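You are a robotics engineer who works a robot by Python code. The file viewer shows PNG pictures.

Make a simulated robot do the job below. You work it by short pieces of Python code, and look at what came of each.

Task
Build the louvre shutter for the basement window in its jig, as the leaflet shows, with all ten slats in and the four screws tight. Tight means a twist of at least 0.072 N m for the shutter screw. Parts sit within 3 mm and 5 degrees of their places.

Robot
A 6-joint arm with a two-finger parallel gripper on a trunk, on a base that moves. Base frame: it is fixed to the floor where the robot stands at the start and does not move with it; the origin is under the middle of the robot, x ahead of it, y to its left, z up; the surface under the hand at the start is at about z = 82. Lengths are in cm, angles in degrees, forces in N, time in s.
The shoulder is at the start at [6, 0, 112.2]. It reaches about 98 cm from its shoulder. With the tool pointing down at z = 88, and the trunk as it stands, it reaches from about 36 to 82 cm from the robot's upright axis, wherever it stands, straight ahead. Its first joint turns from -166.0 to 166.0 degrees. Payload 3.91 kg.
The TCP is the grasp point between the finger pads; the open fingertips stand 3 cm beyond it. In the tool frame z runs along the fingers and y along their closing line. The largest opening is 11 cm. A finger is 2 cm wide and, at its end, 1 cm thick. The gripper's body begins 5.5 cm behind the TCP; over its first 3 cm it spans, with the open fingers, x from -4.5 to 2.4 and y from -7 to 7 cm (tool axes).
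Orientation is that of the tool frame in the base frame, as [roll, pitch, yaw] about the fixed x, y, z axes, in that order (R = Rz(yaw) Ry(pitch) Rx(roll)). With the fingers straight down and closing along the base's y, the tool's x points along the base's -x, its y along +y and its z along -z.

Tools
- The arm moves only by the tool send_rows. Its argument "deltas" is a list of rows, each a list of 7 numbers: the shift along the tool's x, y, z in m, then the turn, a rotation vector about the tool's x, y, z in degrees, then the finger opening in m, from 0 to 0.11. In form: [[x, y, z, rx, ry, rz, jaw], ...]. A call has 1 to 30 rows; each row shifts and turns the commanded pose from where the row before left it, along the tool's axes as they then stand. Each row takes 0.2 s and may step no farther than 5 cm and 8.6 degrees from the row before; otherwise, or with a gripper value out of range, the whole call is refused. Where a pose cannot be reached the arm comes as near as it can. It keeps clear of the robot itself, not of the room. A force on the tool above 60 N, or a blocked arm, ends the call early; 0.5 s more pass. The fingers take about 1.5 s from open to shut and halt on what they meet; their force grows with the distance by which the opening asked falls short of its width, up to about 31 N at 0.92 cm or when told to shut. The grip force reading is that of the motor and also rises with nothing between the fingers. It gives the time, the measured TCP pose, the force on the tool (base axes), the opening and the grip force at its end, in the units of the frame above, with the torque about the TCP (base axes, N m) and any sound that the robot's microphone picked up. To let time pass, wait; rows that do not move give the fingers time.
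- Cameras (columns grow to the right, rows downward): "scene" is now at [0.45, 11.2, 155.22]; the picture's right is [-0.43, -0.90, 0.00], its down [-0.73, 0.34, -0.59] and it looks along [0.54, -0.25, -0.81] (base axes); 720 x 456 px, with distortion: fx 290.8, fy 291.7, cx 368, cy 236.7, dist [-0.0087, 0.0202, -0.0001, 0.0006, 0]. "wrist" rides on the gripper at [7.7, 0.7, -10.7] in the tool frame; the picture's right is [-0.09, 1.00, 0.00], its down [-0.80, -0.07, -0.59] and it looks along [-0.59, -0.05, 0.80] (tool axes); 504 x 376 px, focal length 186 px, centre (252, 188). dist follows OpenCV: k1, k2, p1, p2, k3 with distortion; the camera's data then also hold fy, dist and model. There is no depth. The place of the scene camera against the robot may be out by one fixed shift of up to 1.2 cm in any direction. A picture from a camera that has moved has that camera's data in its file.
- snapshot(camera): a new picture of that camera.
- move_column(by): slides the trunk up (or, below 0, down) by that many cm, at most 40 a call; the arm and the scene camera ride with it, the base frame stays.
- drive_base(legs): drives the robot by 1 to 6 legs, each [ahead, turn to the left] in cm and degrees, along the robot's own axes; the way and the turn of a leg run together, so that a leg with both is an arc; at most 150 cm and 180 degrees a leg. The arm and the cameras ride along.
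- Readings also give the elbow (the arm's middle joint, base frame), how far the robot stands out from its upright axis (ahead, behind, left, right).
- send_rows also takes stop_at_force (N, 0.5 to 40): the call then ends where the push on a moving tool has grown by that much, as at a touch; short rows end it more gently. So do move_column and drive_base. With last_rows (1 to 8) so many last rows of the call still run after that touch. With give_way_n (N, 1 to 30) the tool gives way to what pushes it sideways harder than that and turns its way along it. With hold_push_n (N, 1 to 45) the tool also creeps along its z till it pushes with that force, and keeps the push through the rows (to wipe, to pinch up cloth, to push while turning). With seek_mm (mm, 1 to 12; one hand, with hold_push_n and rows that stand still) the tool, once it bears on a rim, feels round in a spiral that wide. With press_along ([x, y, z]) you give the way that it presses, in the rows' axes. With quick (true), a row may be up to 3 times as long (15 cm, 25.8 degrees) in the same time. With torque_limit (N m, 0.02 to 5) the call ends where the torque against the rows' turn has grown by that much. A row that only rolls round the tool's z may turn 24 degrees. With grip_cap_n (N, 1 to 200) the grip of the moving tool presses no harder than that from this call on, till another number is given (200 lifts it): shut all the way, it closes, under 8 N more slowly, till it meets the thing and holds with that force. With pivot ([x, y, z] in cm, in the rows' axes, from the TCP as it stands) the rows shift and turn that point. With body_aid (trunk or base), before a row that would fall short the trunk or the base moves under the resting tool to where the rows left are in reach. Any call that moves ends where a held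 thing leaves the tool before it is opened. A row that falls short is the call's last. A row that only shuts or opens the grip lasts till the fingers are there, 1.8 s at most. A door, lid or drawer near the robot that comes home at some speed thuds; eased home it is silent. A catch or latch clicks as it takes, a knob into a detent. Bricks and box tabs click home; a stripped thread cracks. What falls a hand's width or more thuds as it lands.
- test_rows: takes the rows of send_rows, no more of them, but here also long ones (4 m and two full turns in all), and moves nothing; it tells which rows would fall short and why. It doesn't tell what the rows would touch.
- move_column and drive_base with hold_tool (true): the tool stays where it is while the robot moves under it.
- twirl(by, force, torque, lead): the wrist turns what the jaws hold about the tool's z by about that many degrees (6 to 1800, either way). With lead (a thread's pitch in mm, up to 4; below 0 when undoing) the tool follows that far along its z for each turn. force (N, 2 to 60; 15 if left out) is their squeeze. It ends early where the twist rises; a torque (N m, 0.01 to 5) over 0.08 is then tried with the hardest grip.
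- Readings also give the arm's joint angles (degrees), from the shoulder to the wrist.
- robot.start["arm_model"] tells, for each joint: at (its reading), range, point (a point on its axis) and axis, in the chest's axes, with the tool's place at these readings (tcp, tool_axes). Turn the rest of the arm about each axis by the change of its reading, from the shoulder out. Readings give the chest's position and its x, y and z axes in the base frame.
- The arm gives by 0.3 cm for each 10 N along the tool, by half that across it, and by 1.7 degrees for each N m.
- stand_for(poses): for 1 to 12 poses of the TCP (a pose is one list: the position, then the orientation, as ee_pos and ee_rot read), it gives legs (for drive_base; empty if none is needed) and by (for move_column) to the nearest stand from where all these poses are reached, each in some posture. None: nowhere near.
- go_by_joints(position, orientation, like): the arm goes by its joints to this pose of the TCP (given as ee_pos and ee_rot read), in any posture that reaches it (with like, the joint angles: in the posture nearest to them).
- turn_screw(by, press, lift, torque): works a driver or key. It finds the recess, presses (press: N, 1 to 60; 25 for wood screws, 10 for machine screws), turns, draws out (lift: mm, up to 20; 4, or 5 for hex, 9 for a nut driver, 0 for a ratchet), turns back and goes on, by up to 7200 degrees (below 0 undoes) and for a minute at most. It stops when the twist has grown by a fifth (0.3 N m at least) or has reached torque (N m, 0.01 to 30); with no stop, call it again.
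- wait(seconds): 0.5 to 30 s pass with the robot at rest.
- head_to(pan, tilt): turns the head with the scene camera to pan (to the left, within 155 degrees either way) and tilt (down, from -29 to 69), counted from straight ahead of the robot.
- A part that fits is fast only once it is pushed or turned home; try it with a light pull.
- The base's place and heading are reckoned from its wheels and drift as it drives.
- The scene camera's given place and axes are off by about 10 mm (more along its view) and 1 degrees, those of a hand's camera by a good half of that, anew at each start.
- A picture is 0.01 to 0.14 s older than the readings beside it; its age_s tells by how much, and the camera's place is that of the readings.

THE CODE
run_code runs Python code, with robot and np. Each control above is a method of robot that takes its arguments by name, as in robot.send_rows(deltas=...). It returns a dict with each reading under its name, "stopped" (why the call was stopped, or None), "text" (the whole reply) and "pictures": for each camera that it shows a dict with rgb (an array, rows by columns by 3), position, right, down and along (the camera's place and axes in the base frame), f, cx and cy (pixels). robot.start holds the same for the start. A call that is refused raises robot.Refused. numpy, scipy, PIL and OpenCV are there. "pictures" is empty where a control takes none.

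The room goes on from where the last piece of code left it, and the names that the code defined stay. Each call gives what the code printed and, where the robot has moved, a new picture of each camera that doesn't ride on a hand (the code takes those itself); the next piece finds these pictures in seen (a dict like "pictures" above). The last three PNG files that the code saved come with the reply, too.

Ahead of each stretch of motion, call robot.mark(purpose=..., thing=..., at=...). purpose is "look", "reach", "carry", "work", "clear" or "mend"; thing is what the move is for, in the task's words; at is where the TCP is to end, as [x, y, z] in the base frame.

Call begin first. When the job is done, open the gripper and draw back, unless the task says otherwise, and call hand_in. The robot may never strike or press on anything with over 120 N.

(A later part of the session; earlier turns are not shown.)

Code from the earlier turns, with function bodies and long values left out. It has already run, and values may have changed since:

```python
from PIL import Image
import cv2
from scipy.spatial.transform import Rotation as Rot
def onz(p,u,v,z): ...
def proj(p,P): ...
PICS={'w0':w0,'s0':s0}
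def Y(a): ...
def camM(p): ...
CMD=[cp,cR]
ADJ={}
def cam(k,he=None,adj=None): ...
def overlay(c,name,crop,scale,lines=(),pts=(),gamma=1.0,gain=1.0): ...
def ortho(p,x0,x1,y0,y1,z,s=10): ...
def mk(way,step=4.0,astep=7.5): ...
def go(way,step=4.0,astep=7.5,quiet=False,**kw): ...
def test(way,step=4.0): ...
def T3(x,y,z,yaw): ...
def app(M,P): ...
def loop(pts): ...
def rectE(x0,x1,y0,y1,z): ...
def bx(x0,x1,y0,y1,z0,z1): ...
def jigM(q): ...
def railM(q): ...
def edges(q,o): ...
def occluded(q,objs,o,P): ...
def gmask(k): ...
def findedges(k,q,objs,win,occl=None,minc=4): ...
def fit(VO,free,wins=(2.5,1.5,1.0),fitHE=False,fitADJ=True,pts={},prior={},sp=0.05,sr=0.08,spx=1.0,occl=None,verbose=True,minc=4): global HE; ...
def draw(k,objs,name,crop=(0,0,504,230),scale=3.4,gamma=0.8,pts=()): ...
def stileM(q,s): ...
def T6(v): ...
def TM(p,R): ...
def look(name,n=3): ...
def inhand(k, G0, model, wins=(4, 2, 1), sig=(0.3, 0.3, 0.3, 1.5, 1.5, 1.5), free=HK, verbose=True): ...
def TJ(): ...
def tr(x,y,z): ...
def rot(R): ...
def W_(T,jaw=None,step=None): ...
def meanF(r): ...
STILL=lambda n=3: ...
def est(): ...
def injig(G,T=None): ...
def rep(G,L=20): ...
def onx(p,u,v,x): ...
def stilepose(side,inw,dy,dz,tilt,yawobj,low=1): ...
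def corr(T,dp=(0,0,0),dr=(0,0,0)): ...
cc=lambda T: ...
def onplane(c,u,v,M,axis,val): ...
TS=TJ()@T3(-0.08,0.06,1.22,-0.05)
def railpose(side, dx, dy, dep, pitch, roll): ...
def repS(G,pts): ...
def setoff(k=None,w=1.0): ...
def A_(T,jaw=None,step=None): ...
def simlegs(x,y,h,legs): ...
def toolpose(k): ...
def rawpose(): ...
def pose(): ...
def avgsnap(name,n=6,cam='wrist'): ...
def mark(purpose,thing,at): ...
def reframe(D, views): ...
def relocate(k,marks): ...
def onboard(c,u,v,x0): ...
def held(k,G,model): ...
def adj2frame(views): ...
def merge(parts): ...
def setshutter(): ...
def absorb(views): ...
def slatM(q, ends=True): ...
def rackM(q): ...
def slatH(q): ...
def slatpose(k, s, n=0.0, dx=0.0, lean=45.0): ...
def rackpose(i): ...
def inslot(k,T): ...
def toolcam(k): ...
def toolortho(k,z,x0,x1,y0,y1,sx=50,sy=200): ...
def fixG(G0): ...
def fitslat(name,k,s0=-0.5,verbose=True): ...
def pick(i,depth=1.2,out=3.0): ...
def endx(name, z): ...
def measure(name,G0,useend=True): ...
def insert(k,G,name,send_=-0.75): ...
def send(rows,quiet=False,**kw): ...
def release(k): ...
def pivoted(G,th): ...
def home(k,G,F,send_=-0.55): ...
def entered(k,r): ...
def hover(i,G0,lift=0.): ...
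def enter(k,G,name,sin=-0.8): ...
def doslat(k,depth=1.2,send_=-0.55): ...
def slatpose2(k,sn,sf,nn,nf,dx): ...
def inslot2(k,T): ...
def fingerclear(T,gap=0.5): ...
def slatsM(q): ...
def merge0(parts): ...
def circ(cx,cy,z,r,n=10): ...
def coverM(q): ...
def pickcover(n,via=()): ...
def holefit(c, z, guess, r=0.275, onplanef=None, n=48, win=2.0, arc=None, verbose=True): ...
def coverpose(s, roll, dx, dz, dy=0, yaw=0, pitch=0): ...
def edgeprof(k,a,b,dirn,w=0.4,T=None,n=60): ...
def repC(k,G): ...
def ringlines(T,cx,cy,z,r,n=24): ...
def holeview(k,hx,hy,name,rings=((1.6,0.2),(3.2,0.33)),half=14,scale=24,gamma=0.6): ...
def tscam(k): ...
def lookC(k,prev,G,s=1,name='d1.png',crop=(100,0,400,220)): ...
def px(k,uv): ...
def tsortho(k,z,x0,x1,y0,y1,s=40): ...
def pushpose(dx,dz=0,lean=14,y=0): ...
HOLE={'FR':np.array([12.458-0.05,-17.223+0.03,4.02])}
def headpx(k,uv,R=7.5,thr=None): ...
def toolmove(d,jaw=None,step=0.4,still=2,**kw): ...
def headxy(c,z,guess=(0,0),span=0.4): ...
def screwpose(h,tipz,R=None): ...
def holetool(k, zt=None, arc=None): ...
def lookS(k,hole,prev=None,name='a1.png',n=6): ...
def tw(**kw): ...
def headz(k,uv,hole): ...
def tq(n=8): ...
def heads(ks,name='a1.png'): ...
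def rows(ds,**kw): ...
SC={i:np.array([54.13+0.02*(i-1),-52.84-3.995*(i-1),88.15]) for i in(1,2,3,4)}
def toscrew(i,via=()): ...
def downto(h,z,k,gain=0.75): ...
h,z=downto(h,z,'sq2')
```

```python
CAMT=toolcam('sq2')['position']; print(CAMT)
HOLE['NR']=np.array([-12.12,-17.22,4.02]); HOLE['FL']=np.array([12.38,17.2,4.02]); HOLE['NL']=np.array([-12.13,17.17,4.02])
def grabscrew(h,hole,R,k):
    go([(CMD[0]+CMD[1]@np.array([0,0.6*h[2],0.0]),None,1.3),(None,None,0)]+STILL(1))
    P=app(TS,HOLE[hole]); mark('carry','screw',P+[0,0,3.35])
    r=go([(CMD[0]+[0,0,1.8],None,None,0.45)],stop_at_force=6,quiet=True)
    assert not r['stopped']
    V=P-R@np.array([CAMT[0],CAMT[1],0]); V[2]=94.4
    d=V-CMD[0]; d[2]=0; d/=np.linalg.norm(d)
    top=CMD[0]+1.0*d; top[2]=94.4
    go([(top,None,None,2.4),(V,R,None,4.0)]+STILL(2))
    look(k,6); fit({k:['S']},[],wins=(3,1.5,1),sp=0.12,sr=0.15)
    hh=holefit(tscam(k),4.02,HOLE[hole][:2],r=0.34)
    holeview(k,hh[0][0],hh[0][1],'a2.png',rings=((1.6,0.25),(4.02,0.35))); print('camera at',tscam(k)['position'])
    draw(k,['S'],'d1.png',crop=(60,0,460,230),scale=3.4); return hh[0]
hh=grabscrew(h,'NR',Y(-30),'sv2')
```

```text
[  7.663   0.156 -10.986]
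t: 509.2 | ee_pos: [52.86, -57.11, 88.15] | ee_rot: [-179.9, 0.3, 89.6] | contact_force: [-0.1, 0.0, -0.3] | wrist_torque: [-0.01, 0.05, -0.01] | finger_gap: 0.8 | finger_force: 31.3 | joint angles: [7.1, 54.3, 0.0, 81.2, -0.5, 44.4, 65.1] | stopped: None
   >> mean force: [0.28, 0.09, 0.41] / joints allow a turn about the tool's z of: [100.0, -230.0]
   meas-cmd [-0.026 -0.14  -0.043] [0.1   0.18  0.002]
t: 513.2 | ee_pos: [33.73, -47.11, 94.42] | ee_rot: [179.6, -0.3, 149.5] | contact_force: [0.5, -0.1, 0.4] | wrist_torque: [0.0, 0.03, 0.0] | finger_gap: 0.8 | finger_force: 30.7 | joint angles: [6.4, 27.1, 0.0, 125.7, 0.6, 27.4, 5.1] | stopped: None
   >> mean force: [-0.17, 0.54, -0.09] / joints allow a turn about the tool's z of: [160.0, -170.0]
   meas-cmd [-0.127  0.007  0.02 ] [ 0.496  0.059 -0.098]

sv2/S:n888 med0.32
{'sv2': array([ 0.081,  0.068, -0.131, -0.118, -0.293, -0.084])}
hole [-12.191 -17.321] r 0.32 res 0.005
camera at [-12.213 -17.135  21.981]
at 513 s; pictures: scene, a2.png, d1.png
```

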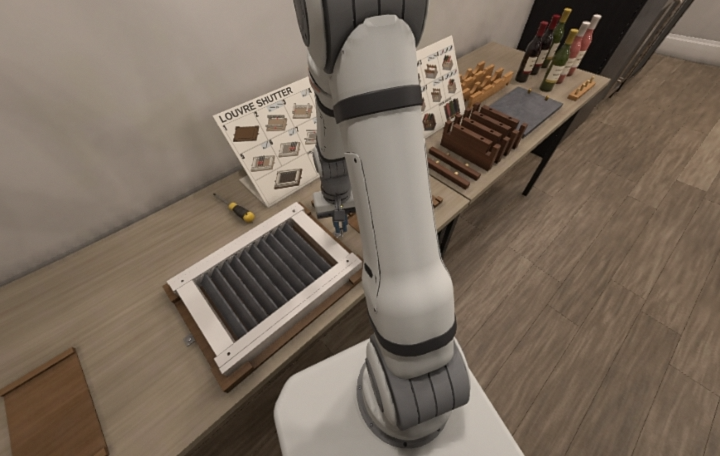

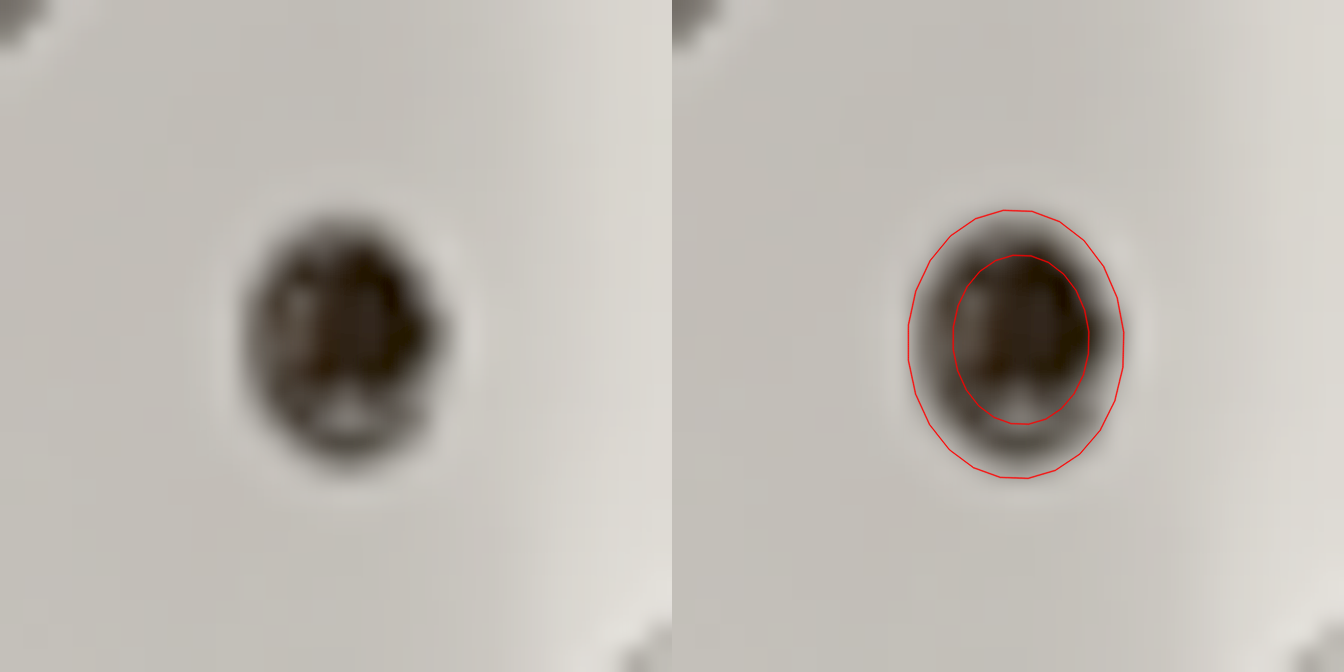

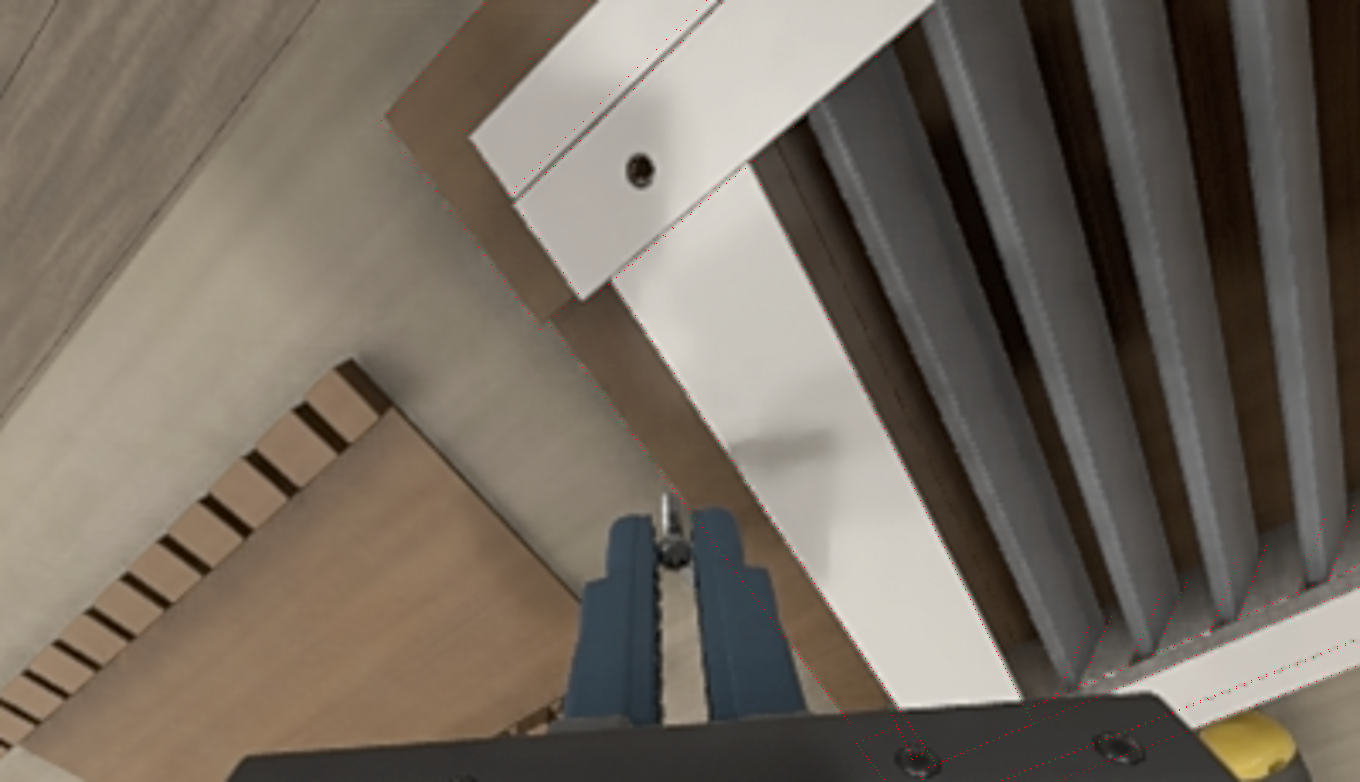

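```python
k='sv2'
print('stile end',edgeprof(k,[-14.8,-20,4.02],[-13.8,-20,4.02],[0,1,0],w=0.35),'cover end',edgeprof(k,[-13.2,-20,4.02],[-11.2,-20,4.02],[0,1,0],w=0.35))
print('stile outer',edgeprof(k,[-14.95,-19.5,4.02],[-14.95,-16,4.02],[1,0,0],w=0.35),'rail edges',edgeprof(k,[-10,-19.2,4.02],[-6,-19.2,4.02],[0,1,0],w=0.3),edgeprof(k,[-10,-15.2,4.02],[-6,-15.2,4.02],[0,1,0],w=0.3))
k='sv1'
print('sv1 stile end',edgeprof(k,[14.9,-20,4.02],[13.9,-20,4.02],[0,1,0],w=0.35),'cover end',edgeprof(k,[13.4,-20,4.02],[11.4,-20,4.02],[0,1,0],w=0.35),'outer',edgeprof(k,[15.1,-19.5,4.02],[15.1,-16,4.02],[1,0,0],w=0.35))
a=tsortho('sv2',4.02,-15.6,-10,-20.6,-15,s=130); a=(255*(a/255.)**0.7).astype(np.uint8)
b=overlay(toolcam('sv2'),None,(243,135,273,175),18.2,pts=[[0,0,2.55],[0,0,5.9]],gamma=0.8)
n=min(len(a),len(b)); Image.fromarray(np.hstack([a[:n],b[:n]])).save('a1.png')
```

```text
stile end (-0.022, 62, 157) cover end (-0.096, 58, 159)
stile outer (0.044, 46, 174) rail edges (-0.017, 63, 188) (-0.025, 183, 44)
sv1 stile end (-0.024, 64, 159) cover end (-0.01, 71, 179) outer (0.036, 126, 34)
at 513 s; pictures: a1.png
```

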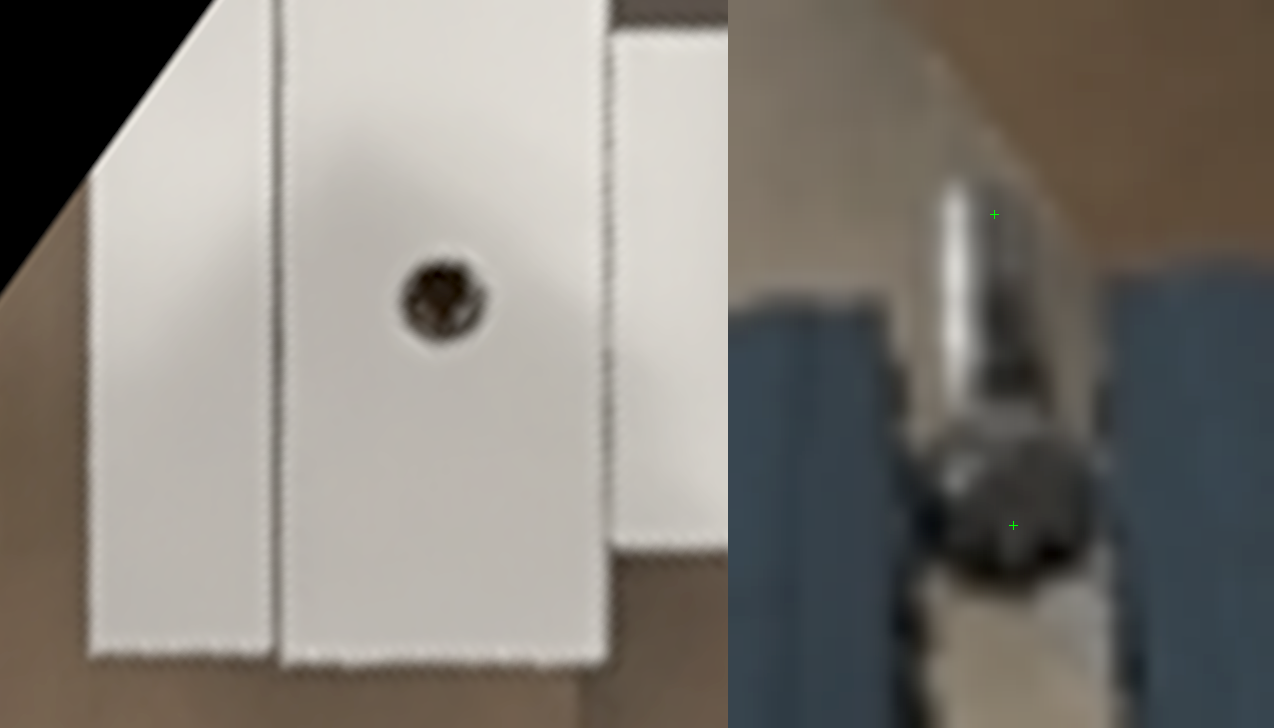

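```python
HOLE['NR']=np.array([-12.19,-17.26,4.02])
TIP=onz(toolcam('sv2'),257.18,146.7,5.9); print(TIP)
setoff('sv2')
def overhole(hole,R,k,prev,hgt=0.75):
    P=app(TS,HOLE[hole])+[0,0,hgt]; T=TM(P-R@TIP,R); d=CMD[0]-T[:3,3]; d[2]=0; d/=np.linalg.norm(d)
    go([A_(tr(*(0.4*d+[0,0,0.3]))@T,None,3),A_(T,None,0.3)]+STILL(2))
    return lookS(k,hole,prev)
Hh=overhole('NR',Y(-30),'sh2','sv2')
```

```text
[ 0.011 -0.042  5.9  ]
   OFF [ 0.069 -0.115  0.181] [-0.307  0.217  0.253]
t: 514.6 | ee_pos: [27.32, -43.47, 94.18] | ee_rot: [-179.9, -0.3, 149.8] | contact_force: [0.5, -0.5, 0.1] | wrist_torque: [-0.01, -0.01, -0.01] | finger_gap: 0.8 | finger_force: 30.6 | joint angles: [5.1, 21.4, 0.0, 138.2, -0.5, 20.7, 7.0] | stopped: None
   >> mean force: [-0.12, -0.22, -0.15] / joints allow a turn about the tool's z of: [160.0, -180.0]
   meas-cmd [-0.033 -0.241  0.109] [ 0.37   0.093 -0.05 ]
sh2 hole in tool [0.302 0.066 6.781] minus tip [0.291 0.108 0.881] ADJ [ 0.17   0.035 -0.163 -0.16  -0.103  0.115]
at 515 s; pictures: scene, a1.png
```

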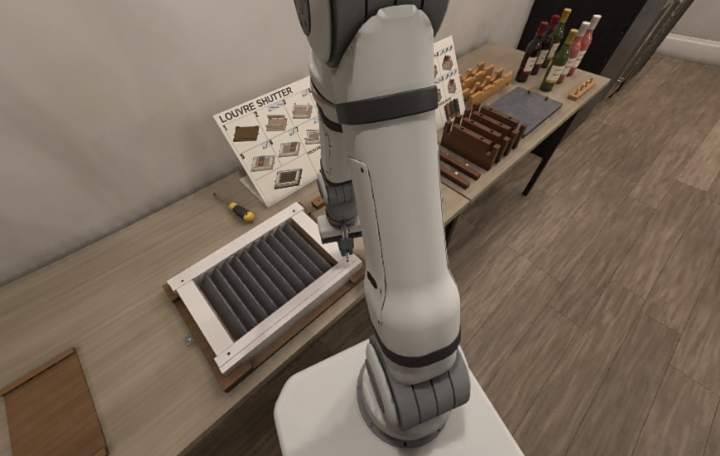

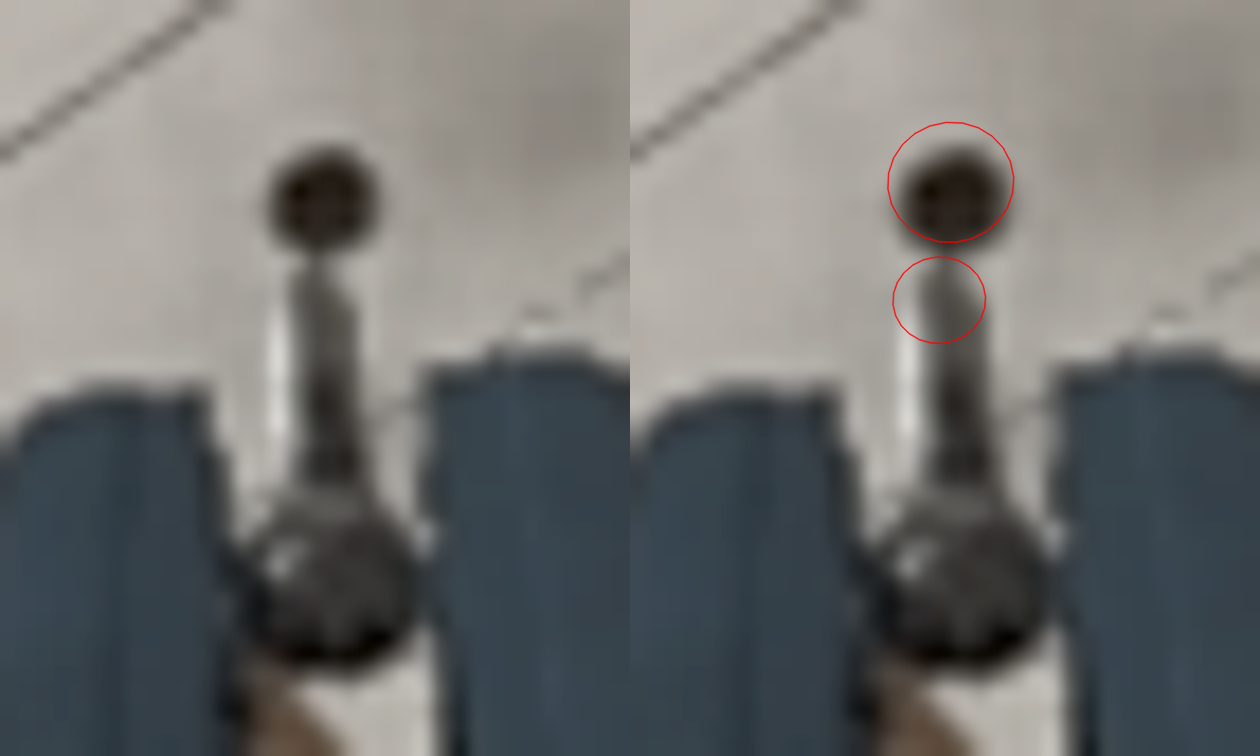

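```python
TIP=np.array([0.01,-0.03,5.9])
toolmove([0.15,0.13,0.62],step=0.33)
Hh=lookS('sj2','NR','sh2'); print(PICS['sj2']['tp'][0][2]-87.24)
```

```text
t: 515.6 | ee_pos: [27.2, -43.1, 93.44] | ee_rot: [-179.7, -0.3, 149.8] | contact_force: [0.8, 0.4, 0.2] | wrist_torque: [0.0, -0.03, -0.02] | finger_gap: 0.8 | finger_force: 31.4 | joint angles: [4.8, 22.4, 0.0, 138.5, -0.6, 19.4, 7.4] | stopped: None
   >> mean force: [-0.08, -0.05, -0.3] / joints allow a turn about the tool's z of: [160.0, -180.0]
   meas-cmd [-0.087 -0.056 -0.011] [ 0.196  0.192 -0.05 ]
sj2 hole in tool [-0.083 -0.002  6.26 ] minus tip [-0.093  0.028  0.36 ] ADJ [-0.014  0.041  0.071 -0.063 -0.067 -0.087]
6.1895695025870054
at 516 s; pictures: scene, a1.png
```

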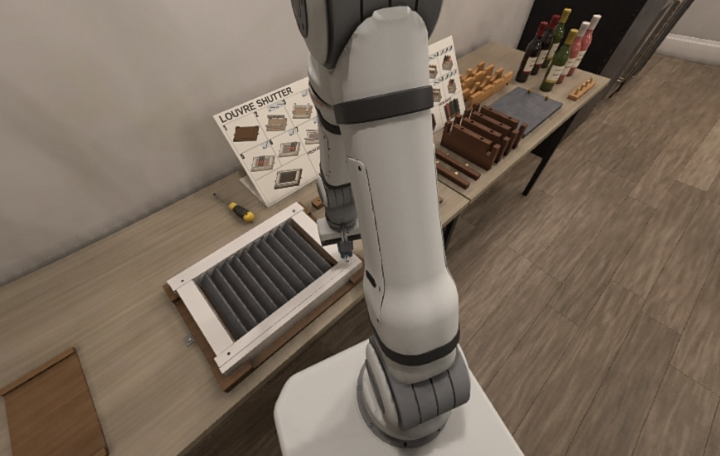

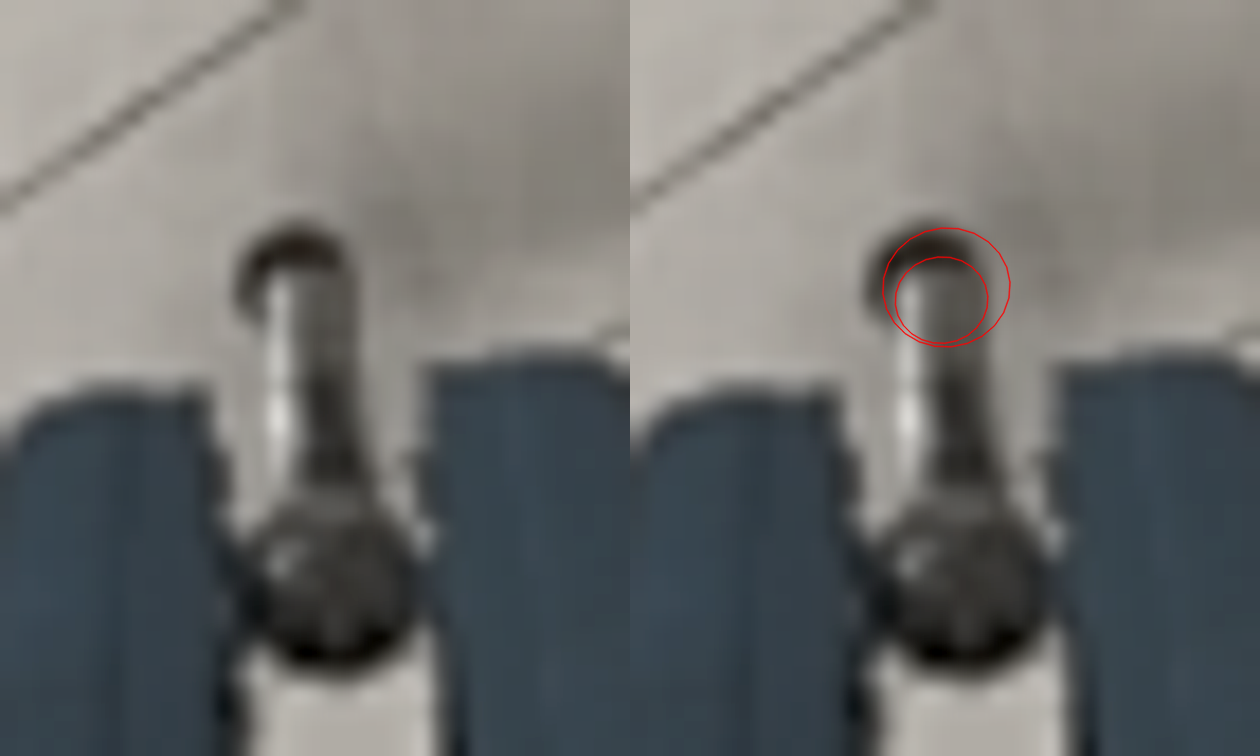

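```python
def sink(dxy,k,hole,prev,gap=0.32,d2=(0,0)):
    z0=pose()[0][2]; c0=CMD[0].copy(); e=CMD[1]@np.array([dxy[0],dxy[1],0]); e2=e+CMD[1]@np.array([d2[0],d2[1],0])
    r=go([(c0+e+[0,0,-0.15],None,None,0.16),(c0+e+[0,0,-gap-0.4],None,None,0.18),(c0+e2+[0,0,-gap-2.0],None,None,0.4),(c0+e2+[0,0,-gap-2.75],None,None,0.12)]+STILL(2),stop_at_force=3)
    print('sank',z0-pose()[0][2]); Hh=lookS(k,hole,prev); print('tool over cover by reading',PICS[k]['tp'][0][2]-87.24); return Hh
Hh=sink((0,-0.04),'sk2','NR','sj2')
```

```text
t: 519.5 | ee_pos: [27.24, -43.11, 90.52] | ee_rot: [-179.7, -0.3, 149.8] | contact_force: [-1.8, -0.4, 1.4] | wrist_torque: [0.05, -0.05, 0.03] | finger_gap: 0.8 | finger_force: 31.5 | joint angles: [4.8, 27.3, 0.0, 138.7, -0.5, 14.4, 7.3] | stopped: stopped in row 17: the force on the tool changed by as much as was asked; the commanded pose now lies on the row's line, as far along as the tool got
   >> joints allow a turn about the tool's z of: [160.0, -180.0] / stopped in row 17: the force on the tool changed by as much as was asked; the commanded pose now lies on the row's line, as far along as the tool got
   meas-cmd [-0.027 -0.031  0.   ] [ 0.196  0.192 -0.05 ]
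sank 2.9200000000000017
sk2 hole in tool [ 0.007 -0.062  3.304] minus tip [-0.003 -0.032 -2.596] ADJ [ 0.086  0.004  0.063 -0.048  0.066 -0.057]
tool over cover by reading 3.240744553919626
at 520 s; pictures: scene, a1.png
```

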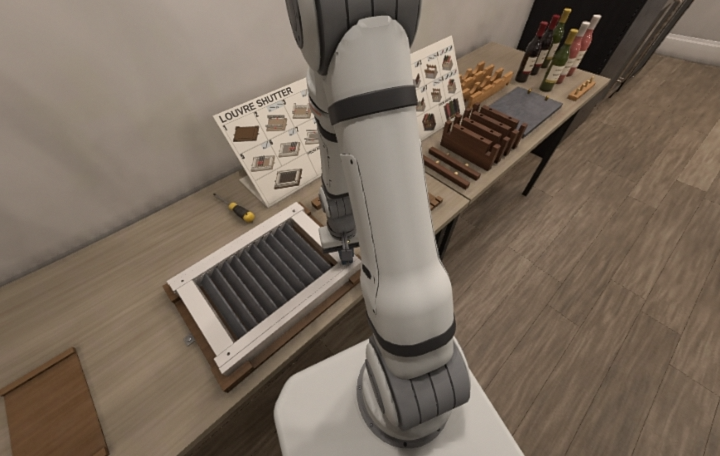

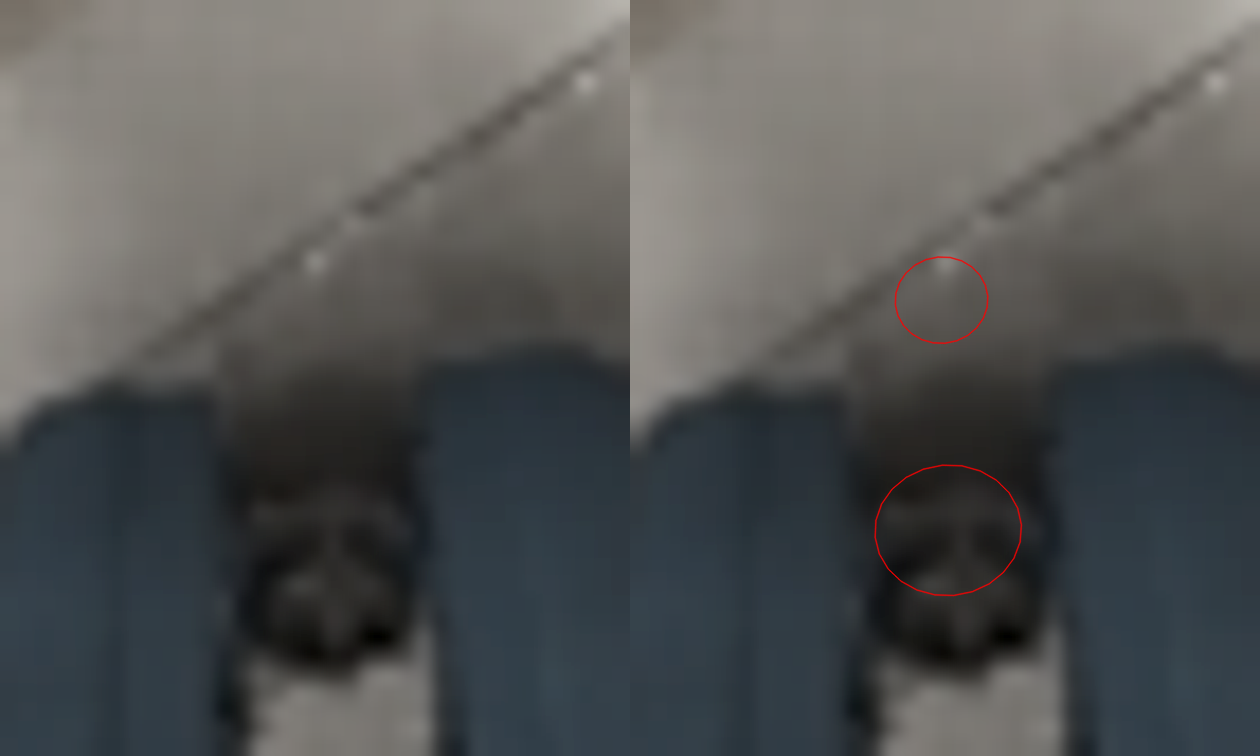

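```python
def lookH(k,hole,prev,z=2.7):
    look(k,6); ADJ[k]=ADJ[prev].copy(); fit({k:['S']},[],wins=(2,1.5,1),sp=0.08,sr=0.1,verbose=False)
    hh=headxy(toolcam(k),z); print('head in tool',hh); headz(k,proj(toolcam(k),[hh[1],hh[2],z])[0],hole)
    overlay(toolcam(k),'a1.png',(235,140,285,185),14,pts=[[0,0,z],[hh[1],hh[2],z]],gamma=0.8)
mark('work','screw',pose()[0]-[0,0,0.2])
r=tw(by=720,force=15,lead=0.65)
lookH('st2','NR','sk2')
```

```text
t: 563.5 | ee_pos: [27.21, -43.09, 90.41] | ee_rot: [-179.4, 0.0, 148.6] | contact_force: [-0.3, 0.7, 1.0] | wrist_torque: [0.03, -0.01, 0.01] | finger_gap: 1.51 | finger_force: 0.1 | joint angles: [4.5, 27.4, 0.0, 138.8, -2.5, 13.9, 10.6] | stopped: None
   >> mean force: [-0.37, -0.16, 0.63] / fingers rolled: 720.0 / strokes: 6
   dz -0.10999999999999943
head in tool [ 8.305 -0.24   0.06 ]
st2 head over cover 0.735 side [0.03  0.045] tool z over cover 3.198 reading 3.142
at 564 s; pictures: scene, a1.png
```

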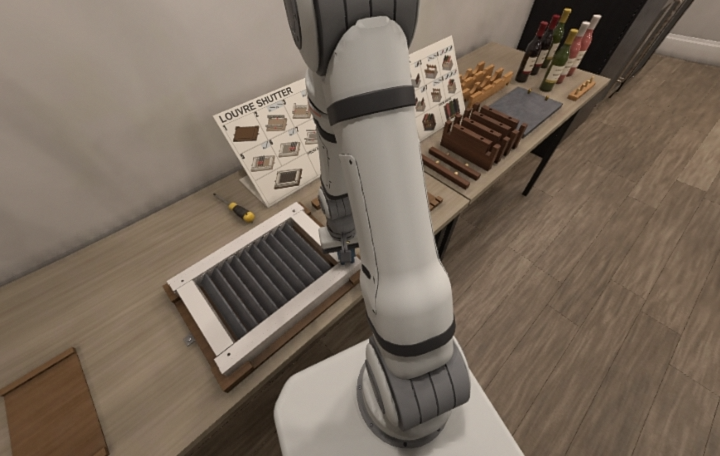

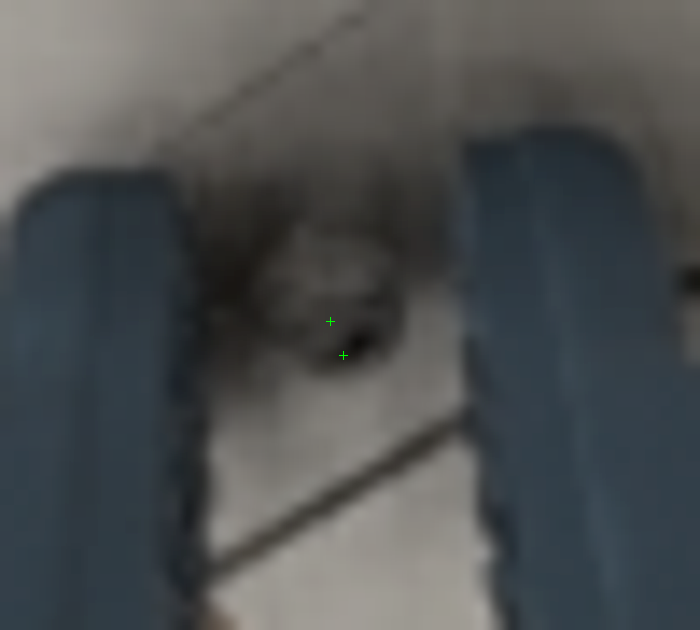

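```python
r=tw(by=1500,force=15,lead=0.1,torque=0.12)
if not r['stopped']:
    r=tw(by=720,force=15,lead=0.1,torque=0.12)
lookH('su2','NR','st2',z=2.8)
```

```text
t: 637.9 | ee_pos: [27.23, -43.1, 90.44] | ee_rot: [-178.6, 0.3, 140.2] | contact_force: [-0.2, 0.2, 0.0] | wrist_torque: [0.06, -0.03, 0.03] | finger_gap: 1.57 | finger_force: 0.0 | joint angles: [4.1, 27.4, 0.0, 138.8, -5.6, 14.0, 22.6] | stopped: the twist at the wrist rose to the torque asked for
   >> mean force: [-0.26, -0.13, 0.46] / fingers rolled: 1069.0 / strokes: 9 / stopped: the twist at the wrist rose to the torque asked for
   dz 0.030000000000001137
head in tool [11.431 -0.14  -0.02 ]
su2 head over cover 0.623 side [0.001 0.001] tool z over cover 3.17 reading 3.19
at 638 s; pictures: scene, a1.png
```

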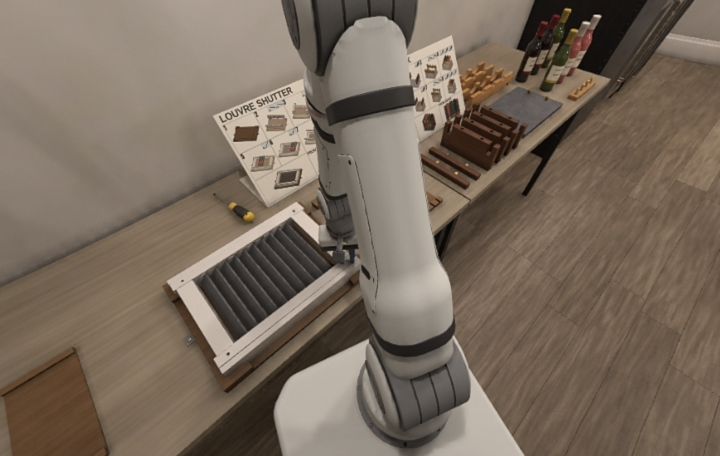

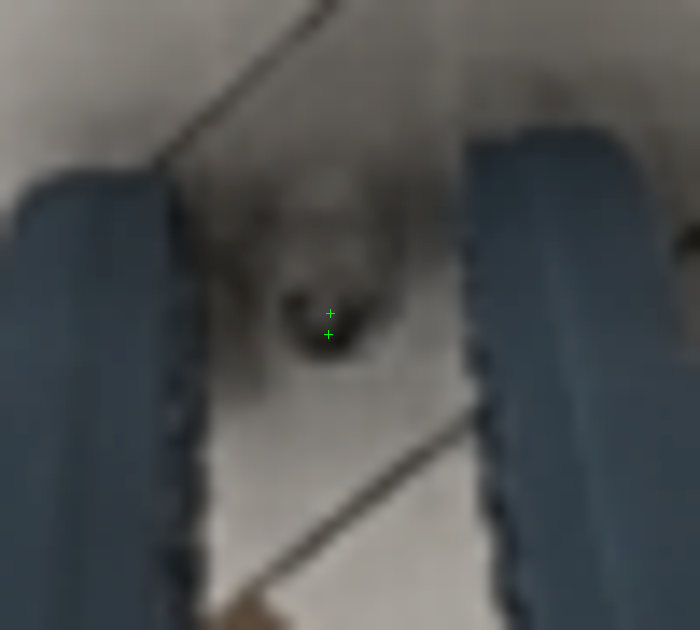

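```python
mark('clear','screw',pose()[0]+[0,0,1.5])
go([(CMD[0]+[0,0,1.3],None,2.0,1.3)],quiet=True)
h,z=toscrew(3,via=[(np.array([48,-57.0,92.2]),Y(-82),2.0,4.5)])
```

```text
t: 641.3 | ee_pos: [52.75, -61.02, 89.23] | ee_rot: [-180.0, 0.1, 89.8] | contact_force: [-0.6, -0.5, 0.3] | wrist_torque: [0.03, -0.01, 0.02] | finger_gap: 2.05 | finger_force: 0.1 | joint angles: [10.4, 55.3, 0.0, 76.7, 0.0, 47.9, 61.2] | stopped: None
   >> mean force: [0.06, 0.25, -0.45] / joints allow a turn about the tool's z of: [110.0, -230.0]
   meas-cmd [-0.083 -0.01  -0.02 ] [-0.1   -0.     0.203]
tool z 89.29732657537822 head [49.923  0.     0.06 ] 3.677326575378217
at 641 s; pictures: scene, a1.png
```

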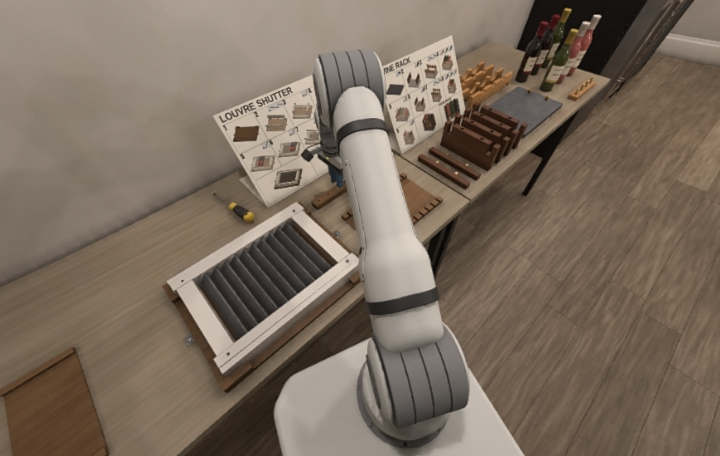

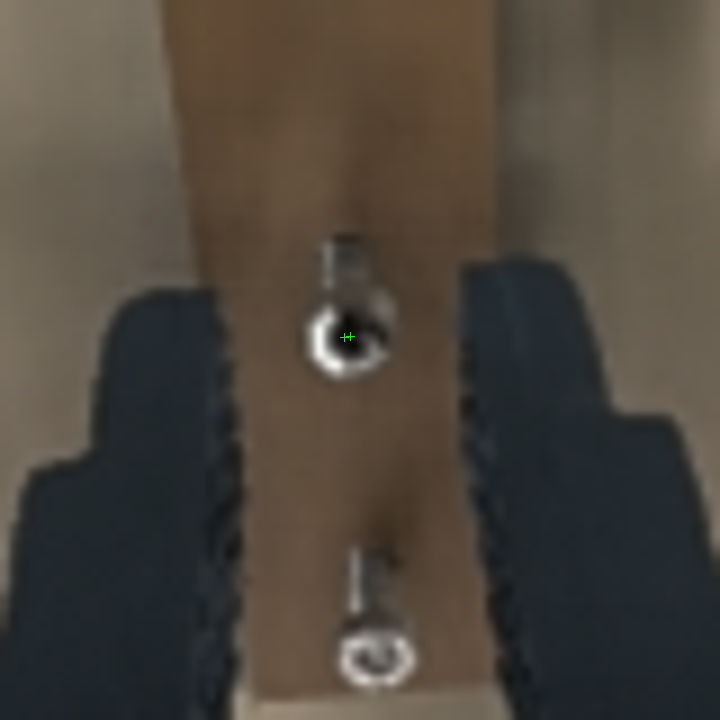

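```python
h,z=downto(h,z-0.03,'sq3',gain=0.3)
```

```text
t: 642.4 | ee_pos: [52.8, -61.1, 88.1] | ee_rot: [-180.0, 0.1, 89.8] | contact_force: [0.2, 0.2, -1.3] | wrist_torque: [0.01, 0.02, -0.02] | finger_gap: 1.45 | finger_force: 0.1 | joint angles: [10.4, 56.5, 0.0, 76.5, 0.0, 47.0, 61.2] | stopped: None
   >> mean force: [0.35, -0.02, 0.14] / joints allow a turn about the tool's z of: [110.0, -230.0]
   meas-cmd [-0.05  -0.09  -0.023] [-0.18  -0.     0.203]
tool z 88.16477799668625 head [59.315 -0.04   0.02 ] 2.54477799668625
at 642 s; pictures: scene, a1.png
```

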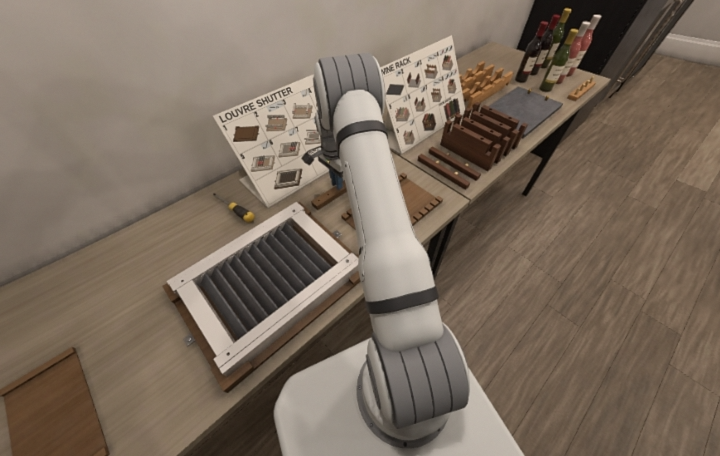

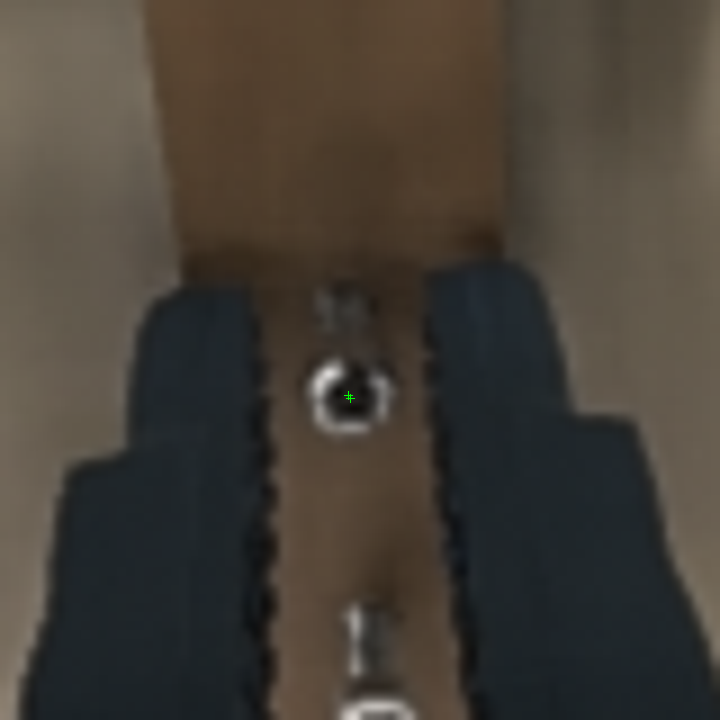

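```python
hh=grabscrew(h*0,'FL',Y(-72),'sv3')
b=overlay(toolcam('sv3'),'a1.png',(243,135,273,175),18,pts=[[0,0,2.55],[0,0,5.9]],gamma=0.8)
```

```text
t: 643.6 | ee_pos: [52.83, -61.11, 88.07] | ee_rot: [-180.0, 0.1, 89.8] | contact_force: [0.4, 0.0, 0.8] | wrist_torque: [0.0, 0.01, 0.0] | finger_gap: 0.81 | finger_force: 31.2 | joint angles: [10.4, 56.5, 0.0, 76.4, 0.0, 47.0, 61.2] | stopped: None
   >> mean force: [0.07, 0.22, 0.08] / joints allow a turn about the tool's z of: [110.0, -230.0]
   meas-cmd [-0.02  -0.1   -0.053] [-0.18  -0.     0.203]
t: 648.1 | ee_pos: [54.08, -16.01, 94.52] | ee_rot: [-179.9, 0.0, 107.6] | contact_force: [0.3, 0.6, 0.3] | wrist_torque: [0.02, -0.01, 0.01] | finger_gap: 0.81 | finger_force: 31.1 | joint angles: [-31.5, 44.4, 0.0, 89.8, 0.0, 45.9, 85.2] | stopped: None
   >> mean force: [0.2, 0.05, -0.23] / joints allow a turn about the tool's z of: [80.0, -250.0]
   meas-cmd [-0.016  0.099  0.12 ] [-0.031  0.095  0.003]

sv3/S:n1175 med0.26
{'sv3': array([ 0.07 , -0.052,  0.02 ,  0.129,  0.047, -0.11 ])}
hole [12.432 17.074] r 0.331 res 0.01
camera at [12.534 17.228 22.294]
at 648 s; pictures: scene, a2.png, d1.png, a1.png
```

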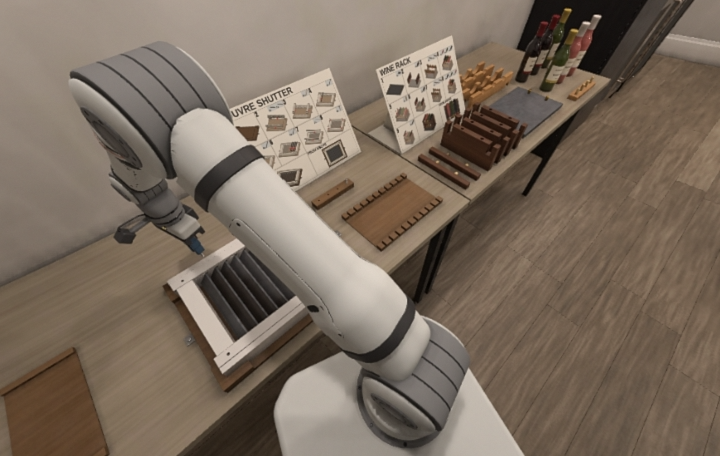

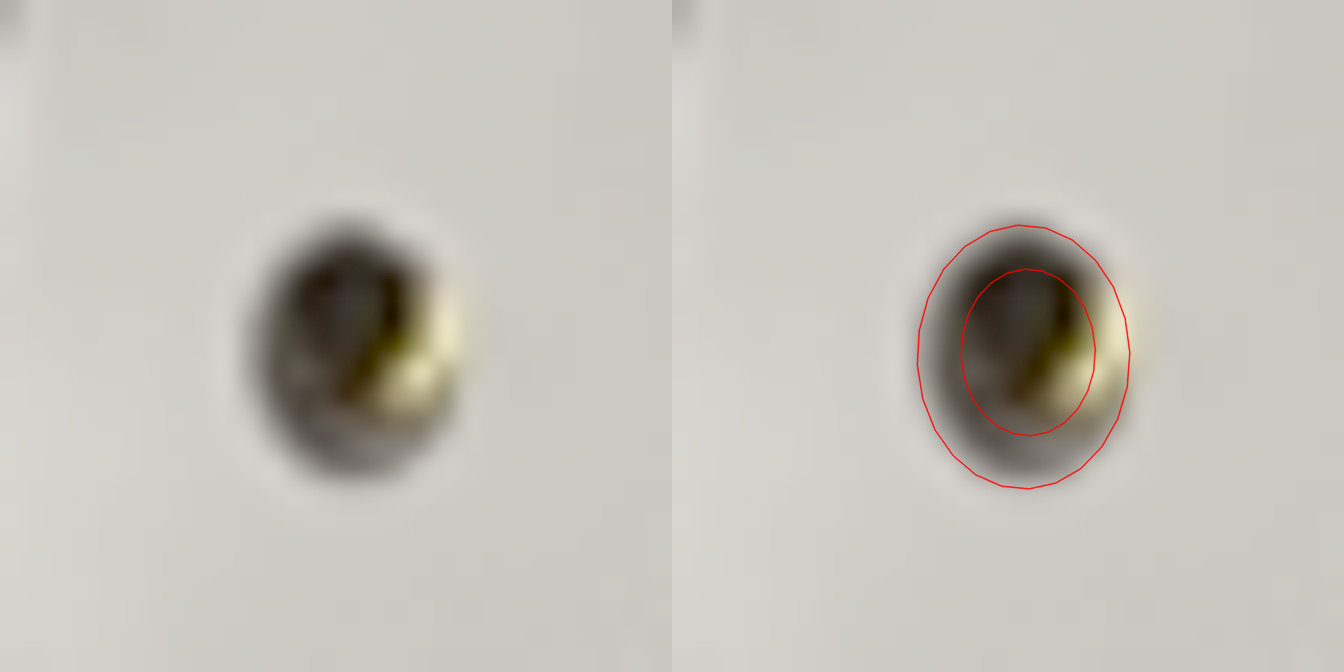

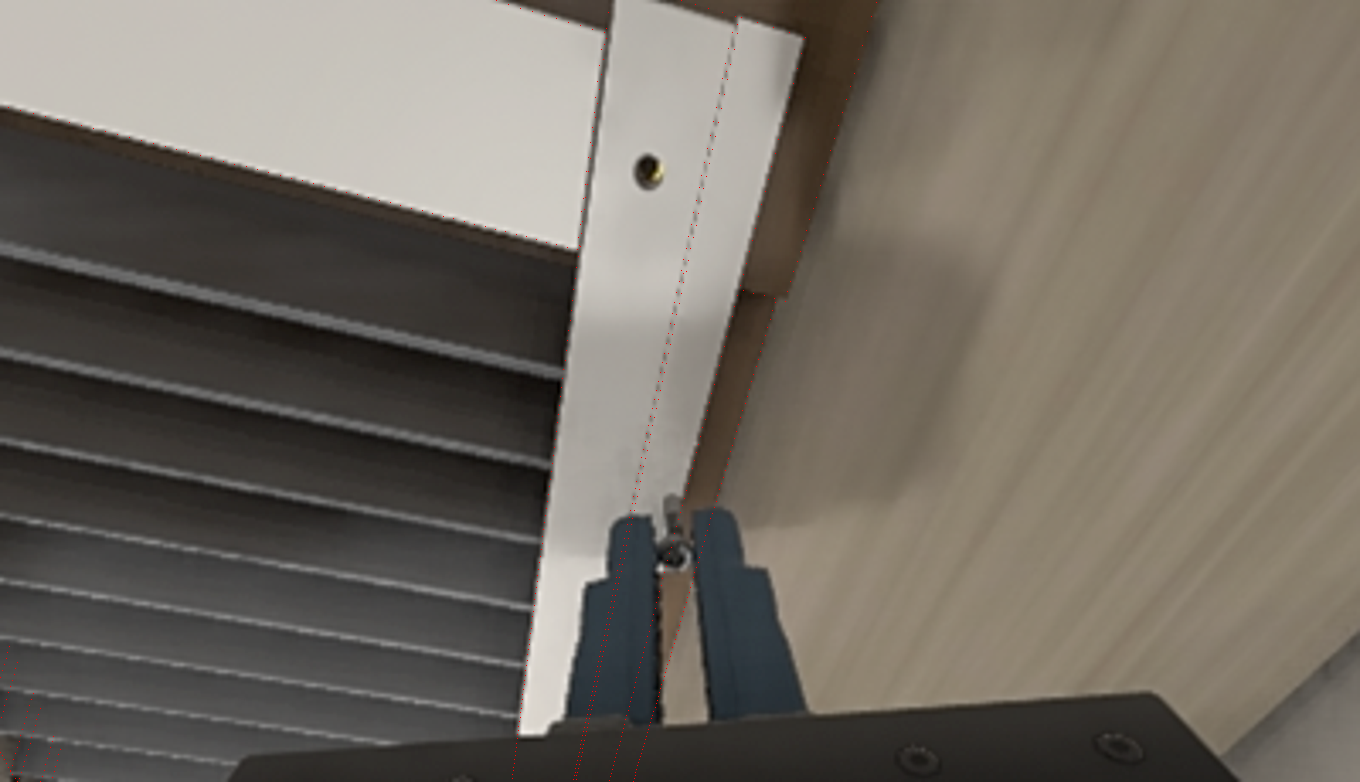

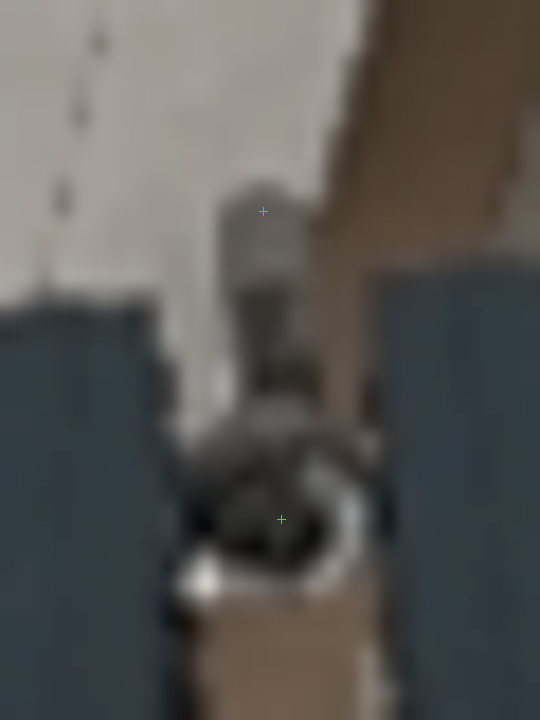

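```python
k='sv3'
print('stile end',edgeprof(k,[14.9,20,4.02],[13.9,20,4.02],[0,1,0],w=0.3),'cover end',edgeprof(k,[13.4,19.9,4.02],[12.0,19.9,4.02],[0,1,0],w=0.25),'outer',edgeprof(k,[15.1,19.5,4.02],[15.1,16,4.02],[1,0,0],w=0.35))
print('cover inner',edgeprof(k,[11.1,11,4.02],[11.1,15,4.02],[1,0,0],w=0.2),'rail edges',edgeprof(k,[10.5,19.2,4.02],[9,19.2,4.02],[0,1,0],w=0.3),edgeprof(k,[10,15.2,4.02],[6,15.2,4.02],[0,1,0],w=0.3))
a=tsortho(k,4.02,10,15.6,15,20.6,s=130); a=(255*(a/255.)**0.8).astype(np.uint8)
b=tsortho(k,1.6,11.7,13.1,16.5,17.9,s=520); b=(255*(b/255.)**0.6).astype(np.uint8).copy()
b[::52,::52]=(255,0,0); cv2.circle(b,(int((12.38-11.7)*520),int((17.9-17.2)*520)),130,(255,0,0),1)
Image.fromarray(np.hstack([a[:727],b[:727]])).save('a1.png')
```

```text
stile end (0.023, 147, 42) cover end (0.001, 161, 11) outer (0.047, 159, 44)
cover inner (0.035, 22, 162) rail edges (0.024, 180, 13) (-0.001, 35, 190)
at 648 s; pictures: a1.png
```

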